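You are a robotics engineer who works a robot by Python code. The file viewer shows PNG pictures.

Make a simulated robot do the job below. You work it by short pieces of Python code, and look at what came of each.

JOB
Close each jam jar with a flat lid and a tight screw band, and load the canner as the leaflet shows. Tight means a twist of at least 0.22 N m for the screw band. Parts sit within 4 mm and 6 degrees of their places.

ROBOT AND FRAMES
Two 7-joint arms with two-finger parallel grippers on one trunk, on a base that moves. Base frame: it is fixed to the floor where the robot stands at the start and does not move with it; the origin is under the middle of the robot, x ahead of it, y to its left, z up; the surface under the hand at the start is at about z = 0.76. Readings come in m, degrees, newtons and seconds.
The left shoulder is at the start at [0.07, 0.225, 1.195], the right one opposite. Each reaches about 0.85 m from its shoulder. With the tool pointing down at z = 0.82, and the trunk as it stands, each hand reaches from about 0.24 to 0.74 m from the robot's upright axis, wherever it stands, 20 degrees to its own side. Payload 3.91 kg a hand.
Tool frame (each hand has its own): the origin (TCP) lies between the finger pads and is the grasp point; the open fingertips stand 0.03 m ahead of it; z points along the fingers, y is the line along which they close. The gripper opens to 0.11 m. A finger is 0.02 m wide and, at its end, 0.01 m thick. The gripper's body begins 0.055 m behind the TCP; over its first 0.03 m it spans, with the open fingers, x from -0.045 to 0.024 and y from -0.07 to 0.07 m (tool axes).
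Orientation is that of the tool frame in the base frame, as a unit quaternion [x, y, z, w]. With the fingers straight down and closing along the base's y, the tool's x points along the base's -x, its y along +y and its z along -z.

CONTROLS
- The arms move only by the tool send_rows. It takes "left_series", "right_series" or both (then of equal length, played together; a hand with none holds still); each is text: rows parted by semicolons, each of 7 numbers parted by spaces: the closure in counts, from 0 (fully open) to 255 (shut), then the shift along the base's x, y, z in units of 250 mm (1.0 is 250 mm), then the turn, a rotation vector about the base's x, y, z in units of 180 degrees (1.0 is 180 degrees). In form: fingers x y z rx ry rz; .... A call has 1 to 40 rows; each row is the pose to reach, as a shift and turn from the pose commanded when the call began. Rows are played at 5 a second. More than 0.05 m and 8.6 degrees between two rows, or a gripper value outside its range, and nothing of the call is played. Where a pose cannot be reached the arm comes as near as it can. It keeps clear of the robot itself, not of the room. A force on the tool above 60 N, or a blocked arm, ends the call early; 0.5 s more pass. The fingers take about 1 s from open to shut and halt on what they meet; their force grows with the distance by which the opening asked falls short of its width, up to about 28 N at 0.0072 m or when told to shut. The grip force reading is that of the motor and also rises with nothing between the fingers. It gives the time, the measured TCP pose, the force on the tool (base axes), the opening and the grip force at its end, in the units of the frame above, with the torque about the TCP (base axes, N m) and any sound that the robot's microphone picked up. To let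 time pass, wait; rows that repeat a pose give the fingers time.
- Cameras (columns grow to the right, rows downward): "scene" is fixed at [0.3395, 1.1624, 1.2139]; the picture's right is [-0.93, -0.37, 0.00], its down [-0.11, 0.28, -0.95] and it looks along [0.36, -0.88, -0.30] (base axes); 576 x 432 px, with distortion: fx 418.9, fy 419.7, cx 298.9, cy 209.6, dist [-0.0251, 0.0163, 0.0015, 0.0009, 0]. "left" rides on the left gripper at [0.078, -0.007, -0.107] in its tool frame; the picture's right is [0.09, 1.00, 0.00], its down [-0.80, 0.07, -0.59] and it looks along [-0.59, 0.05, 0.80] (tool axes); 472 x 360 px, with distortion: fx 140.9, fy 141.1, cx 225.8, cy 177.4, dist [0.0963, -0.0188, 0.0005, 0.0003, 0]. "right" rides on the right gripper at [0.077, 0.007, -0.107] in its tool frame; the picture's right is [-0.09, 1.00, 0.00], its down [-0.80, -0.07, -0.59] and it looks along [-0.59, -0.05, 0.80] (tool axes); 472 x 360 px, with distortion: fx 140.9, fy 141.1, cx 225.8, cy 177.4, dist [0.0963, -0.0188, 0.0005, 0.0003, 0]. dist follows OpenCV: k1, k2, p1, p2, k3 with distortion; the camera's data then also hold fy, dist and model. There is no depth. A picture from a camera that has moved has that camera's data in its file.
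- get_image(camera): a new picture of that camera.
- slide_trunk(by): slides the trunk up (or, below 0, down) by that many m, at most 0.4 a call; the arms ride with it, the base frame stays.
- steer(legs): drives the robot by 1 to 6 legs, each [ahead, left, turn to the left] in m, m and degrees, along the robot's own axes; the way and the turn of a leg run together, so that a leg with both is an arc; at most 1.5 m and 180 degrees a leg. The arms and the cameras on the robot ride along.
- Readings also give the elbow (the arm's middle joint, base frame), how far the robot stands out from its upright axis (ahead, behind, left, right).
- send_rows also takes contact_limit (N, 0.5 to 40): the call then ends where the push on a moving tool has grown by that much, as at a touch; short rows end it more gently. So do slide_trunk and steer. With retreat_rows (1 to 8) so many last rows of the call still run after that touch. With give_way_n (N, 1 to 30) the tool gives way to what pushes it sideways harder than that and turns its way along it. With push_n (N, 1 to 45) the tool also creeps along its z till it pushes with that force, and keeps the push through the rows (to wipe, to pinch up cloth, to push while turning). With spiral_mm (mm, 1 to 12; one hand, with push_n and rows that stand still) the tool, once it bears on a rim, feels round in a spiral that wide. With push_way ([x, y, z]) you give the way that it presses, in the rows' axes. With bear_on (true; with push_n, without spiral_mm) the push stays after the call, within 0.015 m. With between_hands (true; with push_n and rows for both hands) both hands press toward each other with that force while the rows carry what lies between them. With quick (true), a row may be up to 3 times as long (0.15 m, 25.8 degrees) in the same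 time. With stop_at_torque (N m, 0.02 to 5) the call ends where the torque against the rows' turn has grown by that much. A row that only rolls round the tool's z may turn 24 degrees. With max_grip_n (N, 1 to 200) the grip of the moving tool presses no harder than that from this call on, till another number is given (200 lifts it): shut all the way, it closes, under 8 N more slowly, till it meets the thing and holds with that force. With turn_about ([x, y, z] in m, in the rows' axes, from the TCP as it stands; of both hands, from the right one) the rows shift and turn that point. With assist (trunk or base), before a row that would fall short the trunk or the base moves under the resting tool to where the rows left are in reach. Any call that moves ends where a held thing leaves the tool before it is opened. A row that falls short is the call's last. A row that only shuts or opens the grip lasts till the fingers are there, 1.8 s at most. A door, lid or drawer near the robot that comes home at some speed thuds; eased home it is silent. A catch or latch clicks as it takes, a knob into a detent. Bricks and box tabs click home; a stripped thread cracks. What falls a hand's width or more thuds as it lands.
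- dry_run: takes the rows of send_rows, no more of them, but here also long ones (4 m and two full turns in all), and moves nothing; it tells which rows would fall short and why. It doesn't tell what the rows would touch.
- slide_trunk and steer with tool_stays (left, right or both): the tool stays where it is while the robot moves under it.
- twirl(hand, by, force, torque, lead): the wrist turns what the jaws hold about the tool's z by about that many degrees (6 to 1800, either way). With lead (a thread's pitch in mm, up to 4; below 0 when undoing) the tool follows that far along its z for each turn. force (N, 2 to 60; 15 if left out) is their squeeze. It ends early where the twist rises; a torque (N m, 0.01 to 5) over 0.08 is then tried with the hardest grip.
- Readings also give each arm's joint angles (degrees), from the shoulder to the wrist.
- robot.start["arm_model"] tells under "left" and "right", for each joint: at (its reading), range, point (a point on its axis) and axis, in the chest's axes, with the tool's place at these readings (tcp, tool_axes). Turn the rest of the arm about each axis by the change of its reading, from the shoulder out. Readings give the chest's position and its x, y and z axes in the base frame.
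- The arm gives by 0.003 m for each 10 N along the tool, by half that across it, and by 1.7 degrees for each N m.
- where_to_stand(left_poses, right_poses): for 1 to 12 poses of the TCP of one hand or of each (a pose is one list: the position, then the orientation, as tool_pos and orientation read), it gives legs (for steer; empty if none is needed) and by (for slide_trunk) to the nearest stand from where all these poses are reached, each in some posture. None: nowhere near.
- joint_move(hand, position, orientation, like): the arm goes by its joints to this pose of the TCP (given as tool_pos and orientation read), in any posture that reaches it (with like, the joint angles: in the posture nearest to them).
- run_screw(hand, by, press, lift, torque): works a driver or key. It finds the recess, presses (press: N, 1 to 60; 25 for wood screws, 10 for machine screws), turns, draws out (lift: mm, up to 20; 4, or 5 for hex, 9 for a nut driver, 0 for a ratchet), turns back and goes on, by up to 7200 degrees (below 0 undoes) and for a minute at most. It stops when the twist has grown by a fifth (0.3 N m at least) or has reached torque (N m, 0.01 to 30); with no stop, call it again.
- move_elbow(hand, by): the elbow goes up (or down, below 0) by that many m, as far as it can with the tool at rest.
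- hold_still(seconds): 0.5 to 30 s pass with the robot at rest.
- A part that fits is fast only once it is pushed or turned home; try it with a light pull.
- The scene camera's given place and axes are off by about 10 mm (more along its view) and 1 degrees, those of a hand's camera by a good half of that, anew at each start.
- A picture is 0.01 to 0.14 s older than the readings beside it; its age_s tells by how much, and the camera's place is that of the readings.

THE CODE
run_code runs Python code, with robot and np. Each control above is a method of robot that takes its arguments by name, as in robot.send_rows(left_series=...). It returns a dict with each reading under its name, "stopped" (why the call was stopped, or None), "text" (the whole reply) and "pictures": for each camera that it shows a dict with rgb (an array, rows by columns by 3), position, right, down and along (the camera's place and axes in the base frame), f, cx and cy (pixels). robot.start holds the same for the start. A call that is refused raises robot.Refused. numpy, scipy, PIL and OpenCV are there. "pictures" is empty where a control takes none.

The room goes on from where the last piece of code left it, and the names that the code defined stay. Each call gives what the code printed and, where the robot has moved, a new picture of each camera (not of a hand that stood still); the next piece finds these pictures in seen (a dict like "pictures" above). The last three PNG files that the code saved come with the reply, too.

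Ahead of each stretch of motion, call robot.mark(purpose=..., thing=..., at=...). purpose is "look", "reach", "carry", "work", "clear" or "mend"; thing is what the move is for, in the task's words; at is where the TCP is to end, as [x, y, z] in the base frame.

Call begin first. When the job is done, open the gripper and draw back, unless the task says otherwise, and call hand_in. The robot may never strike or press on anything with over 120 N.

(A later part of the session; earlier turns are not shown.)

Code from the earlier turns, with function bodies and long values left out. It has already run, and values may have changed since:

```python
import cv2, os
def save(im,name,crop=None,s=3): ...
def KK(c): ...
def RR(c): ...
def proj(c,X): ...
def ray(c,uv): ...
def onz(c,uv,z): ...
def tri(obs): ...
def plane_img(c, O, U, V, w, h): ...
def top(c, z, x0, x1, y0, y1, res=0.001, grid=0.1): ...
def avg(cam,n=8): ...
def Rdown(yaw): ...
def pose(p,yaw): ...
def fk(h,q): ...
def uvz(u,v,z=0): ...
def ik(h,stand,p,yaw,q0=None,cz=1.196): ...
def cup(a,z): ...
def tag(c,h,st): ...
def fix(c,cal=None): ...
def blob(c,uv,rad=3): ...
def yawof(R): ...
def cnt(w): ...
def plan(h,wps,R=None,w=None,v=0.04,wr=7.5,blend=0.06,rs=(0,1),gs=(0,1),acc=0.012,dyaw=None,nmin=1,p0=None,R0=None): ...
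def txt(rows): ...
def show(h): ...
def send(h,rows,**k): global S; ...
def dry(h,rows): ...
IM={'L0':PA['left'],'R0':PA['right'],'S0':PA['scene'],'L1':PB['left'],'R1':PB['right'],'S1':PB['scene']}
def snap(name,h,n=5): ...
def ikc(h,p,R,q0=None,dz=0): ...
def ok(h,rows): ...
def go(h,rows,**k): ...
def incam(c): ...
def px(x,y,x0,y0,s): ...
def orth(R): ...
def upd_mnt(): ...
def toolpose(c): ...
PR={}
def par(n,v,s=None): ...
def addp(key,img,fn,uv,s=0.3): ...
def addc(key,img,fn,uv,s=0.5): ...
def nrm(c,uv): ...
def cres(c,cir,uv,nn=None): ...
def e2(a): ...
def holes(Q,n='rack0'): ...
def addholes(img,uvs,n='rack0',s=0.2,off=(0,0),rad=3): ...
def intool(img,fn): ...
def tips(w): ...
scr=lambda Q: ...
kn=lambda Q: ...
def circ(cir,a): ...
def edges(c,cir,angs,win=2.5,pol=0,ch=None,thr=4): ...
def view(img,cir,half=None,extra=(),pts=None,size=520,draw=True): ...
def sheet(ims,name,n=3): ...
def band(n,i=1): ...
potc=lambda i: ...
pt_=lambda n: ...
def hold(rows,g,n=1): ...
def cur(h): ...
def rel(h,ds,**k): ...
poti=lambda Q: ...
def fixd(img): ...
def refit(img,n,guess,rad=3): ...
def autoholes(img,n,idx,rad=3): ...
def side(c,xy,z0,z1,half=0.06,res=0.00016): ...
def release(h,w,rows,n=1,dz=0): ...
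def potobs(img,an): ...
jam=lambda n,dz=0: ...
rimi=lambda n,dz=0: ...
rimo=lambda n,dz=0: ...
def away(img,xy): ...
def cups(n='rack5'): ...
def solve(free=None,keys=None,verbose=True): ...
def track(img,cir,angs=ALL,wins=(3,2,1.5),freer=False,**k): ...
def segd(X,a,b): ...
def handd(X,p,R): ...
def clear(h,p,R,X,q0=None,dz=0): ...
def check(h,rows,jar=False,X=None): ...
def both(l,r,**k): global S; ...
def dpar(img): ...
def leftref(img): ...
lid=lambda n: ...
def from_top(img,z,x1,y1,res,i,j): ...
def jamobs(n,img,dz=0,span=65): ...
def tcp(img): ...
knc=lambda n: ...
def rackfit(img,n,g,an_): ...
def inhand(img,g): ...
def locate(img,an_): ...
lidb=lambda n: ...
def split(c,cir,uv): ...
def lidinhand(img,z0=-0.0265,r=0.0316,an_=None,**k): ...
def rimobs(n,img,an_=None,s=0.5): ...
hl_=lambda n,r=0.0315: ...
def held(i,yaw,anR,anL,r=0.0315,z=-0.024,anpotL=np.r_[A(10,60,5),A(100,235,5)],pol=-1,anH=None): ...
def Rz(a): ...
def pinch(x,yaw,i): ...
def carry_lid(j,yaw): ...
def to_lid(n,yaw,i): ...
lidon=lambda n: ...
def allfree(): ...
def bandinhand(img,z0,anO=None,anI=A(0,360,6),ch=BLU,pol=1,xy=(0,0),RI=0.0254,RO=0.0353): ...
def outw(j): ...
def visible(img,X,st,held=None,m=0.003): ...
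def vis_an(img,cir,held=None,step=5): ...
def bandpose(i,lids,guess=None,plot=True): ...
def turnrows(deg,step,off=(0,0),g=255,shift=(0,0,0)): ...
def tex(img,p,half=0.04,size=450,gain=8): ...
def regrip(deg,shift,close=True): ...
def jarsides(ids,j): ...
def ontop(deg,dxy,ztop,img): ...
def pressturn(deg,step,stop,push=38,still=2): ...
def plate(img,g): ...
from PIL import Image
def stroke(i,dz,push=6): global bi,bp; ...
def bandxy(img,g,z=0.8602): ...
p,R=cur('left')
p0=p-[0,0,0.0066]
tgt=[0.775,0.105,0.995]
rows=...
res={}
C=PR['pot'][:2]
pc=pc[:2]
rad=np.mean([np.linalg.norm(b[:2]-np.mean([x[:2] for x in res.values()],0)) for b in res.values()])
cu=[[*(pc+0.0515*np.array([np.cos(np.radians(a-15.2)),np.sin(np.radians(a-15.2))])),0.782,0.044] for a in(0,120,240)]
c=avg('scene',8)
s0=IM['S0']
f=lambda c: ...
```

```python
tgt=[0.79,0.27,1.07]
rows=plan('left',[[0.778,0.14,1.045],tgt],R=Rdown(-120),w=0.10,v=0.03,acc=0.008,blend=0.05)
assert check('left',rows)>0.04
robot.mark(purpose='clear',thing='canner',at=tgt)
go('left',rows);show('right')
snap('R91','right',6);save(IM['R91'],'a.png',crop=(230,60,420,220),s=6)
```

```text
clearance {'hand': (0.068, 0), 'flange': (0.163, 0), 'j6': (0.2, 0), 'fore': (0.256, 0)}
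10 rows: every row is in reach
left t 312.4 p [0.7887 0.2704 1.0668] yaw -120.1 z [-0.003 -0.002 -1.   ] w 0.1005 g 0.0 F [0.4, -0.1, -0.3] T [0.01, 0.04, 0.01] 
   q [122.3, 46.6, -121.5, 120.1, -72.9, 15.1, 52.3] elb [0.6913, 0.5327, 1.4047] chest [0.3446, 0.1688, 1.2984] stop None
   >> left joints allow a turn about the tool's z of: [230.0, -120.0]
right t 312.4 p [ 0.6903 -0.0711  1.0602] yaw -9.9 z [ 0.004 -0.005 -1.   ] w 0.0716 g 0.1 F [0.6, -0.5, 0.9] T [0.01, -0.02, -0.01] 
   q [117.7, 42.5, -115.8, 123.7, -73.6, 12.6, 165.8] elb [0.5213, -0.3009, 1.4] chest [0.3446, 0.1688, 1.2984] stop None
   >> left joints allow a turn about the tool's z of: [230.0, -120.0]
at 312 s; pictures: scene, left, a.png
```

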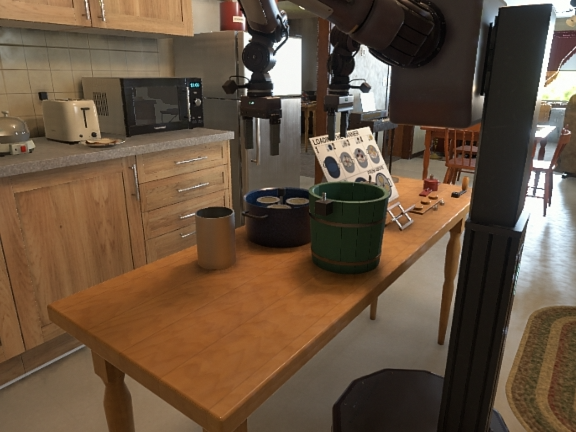

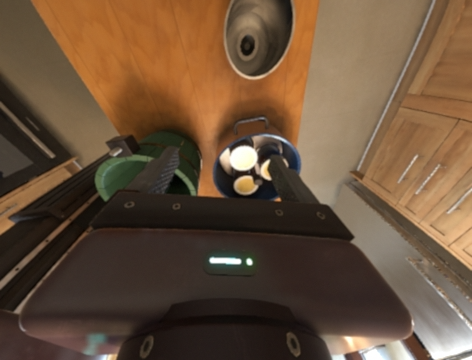

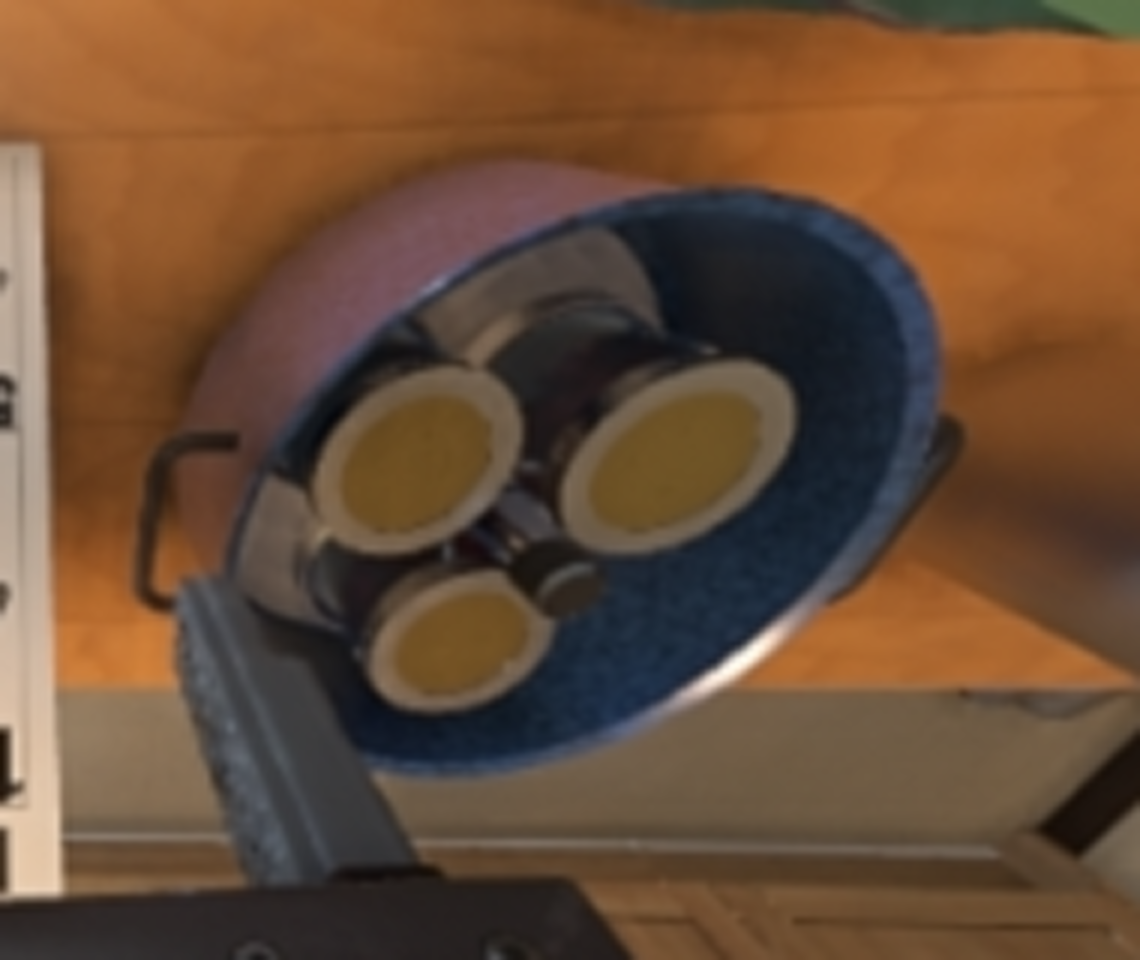

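Request:
hand_in()

```text
Handed in.
```

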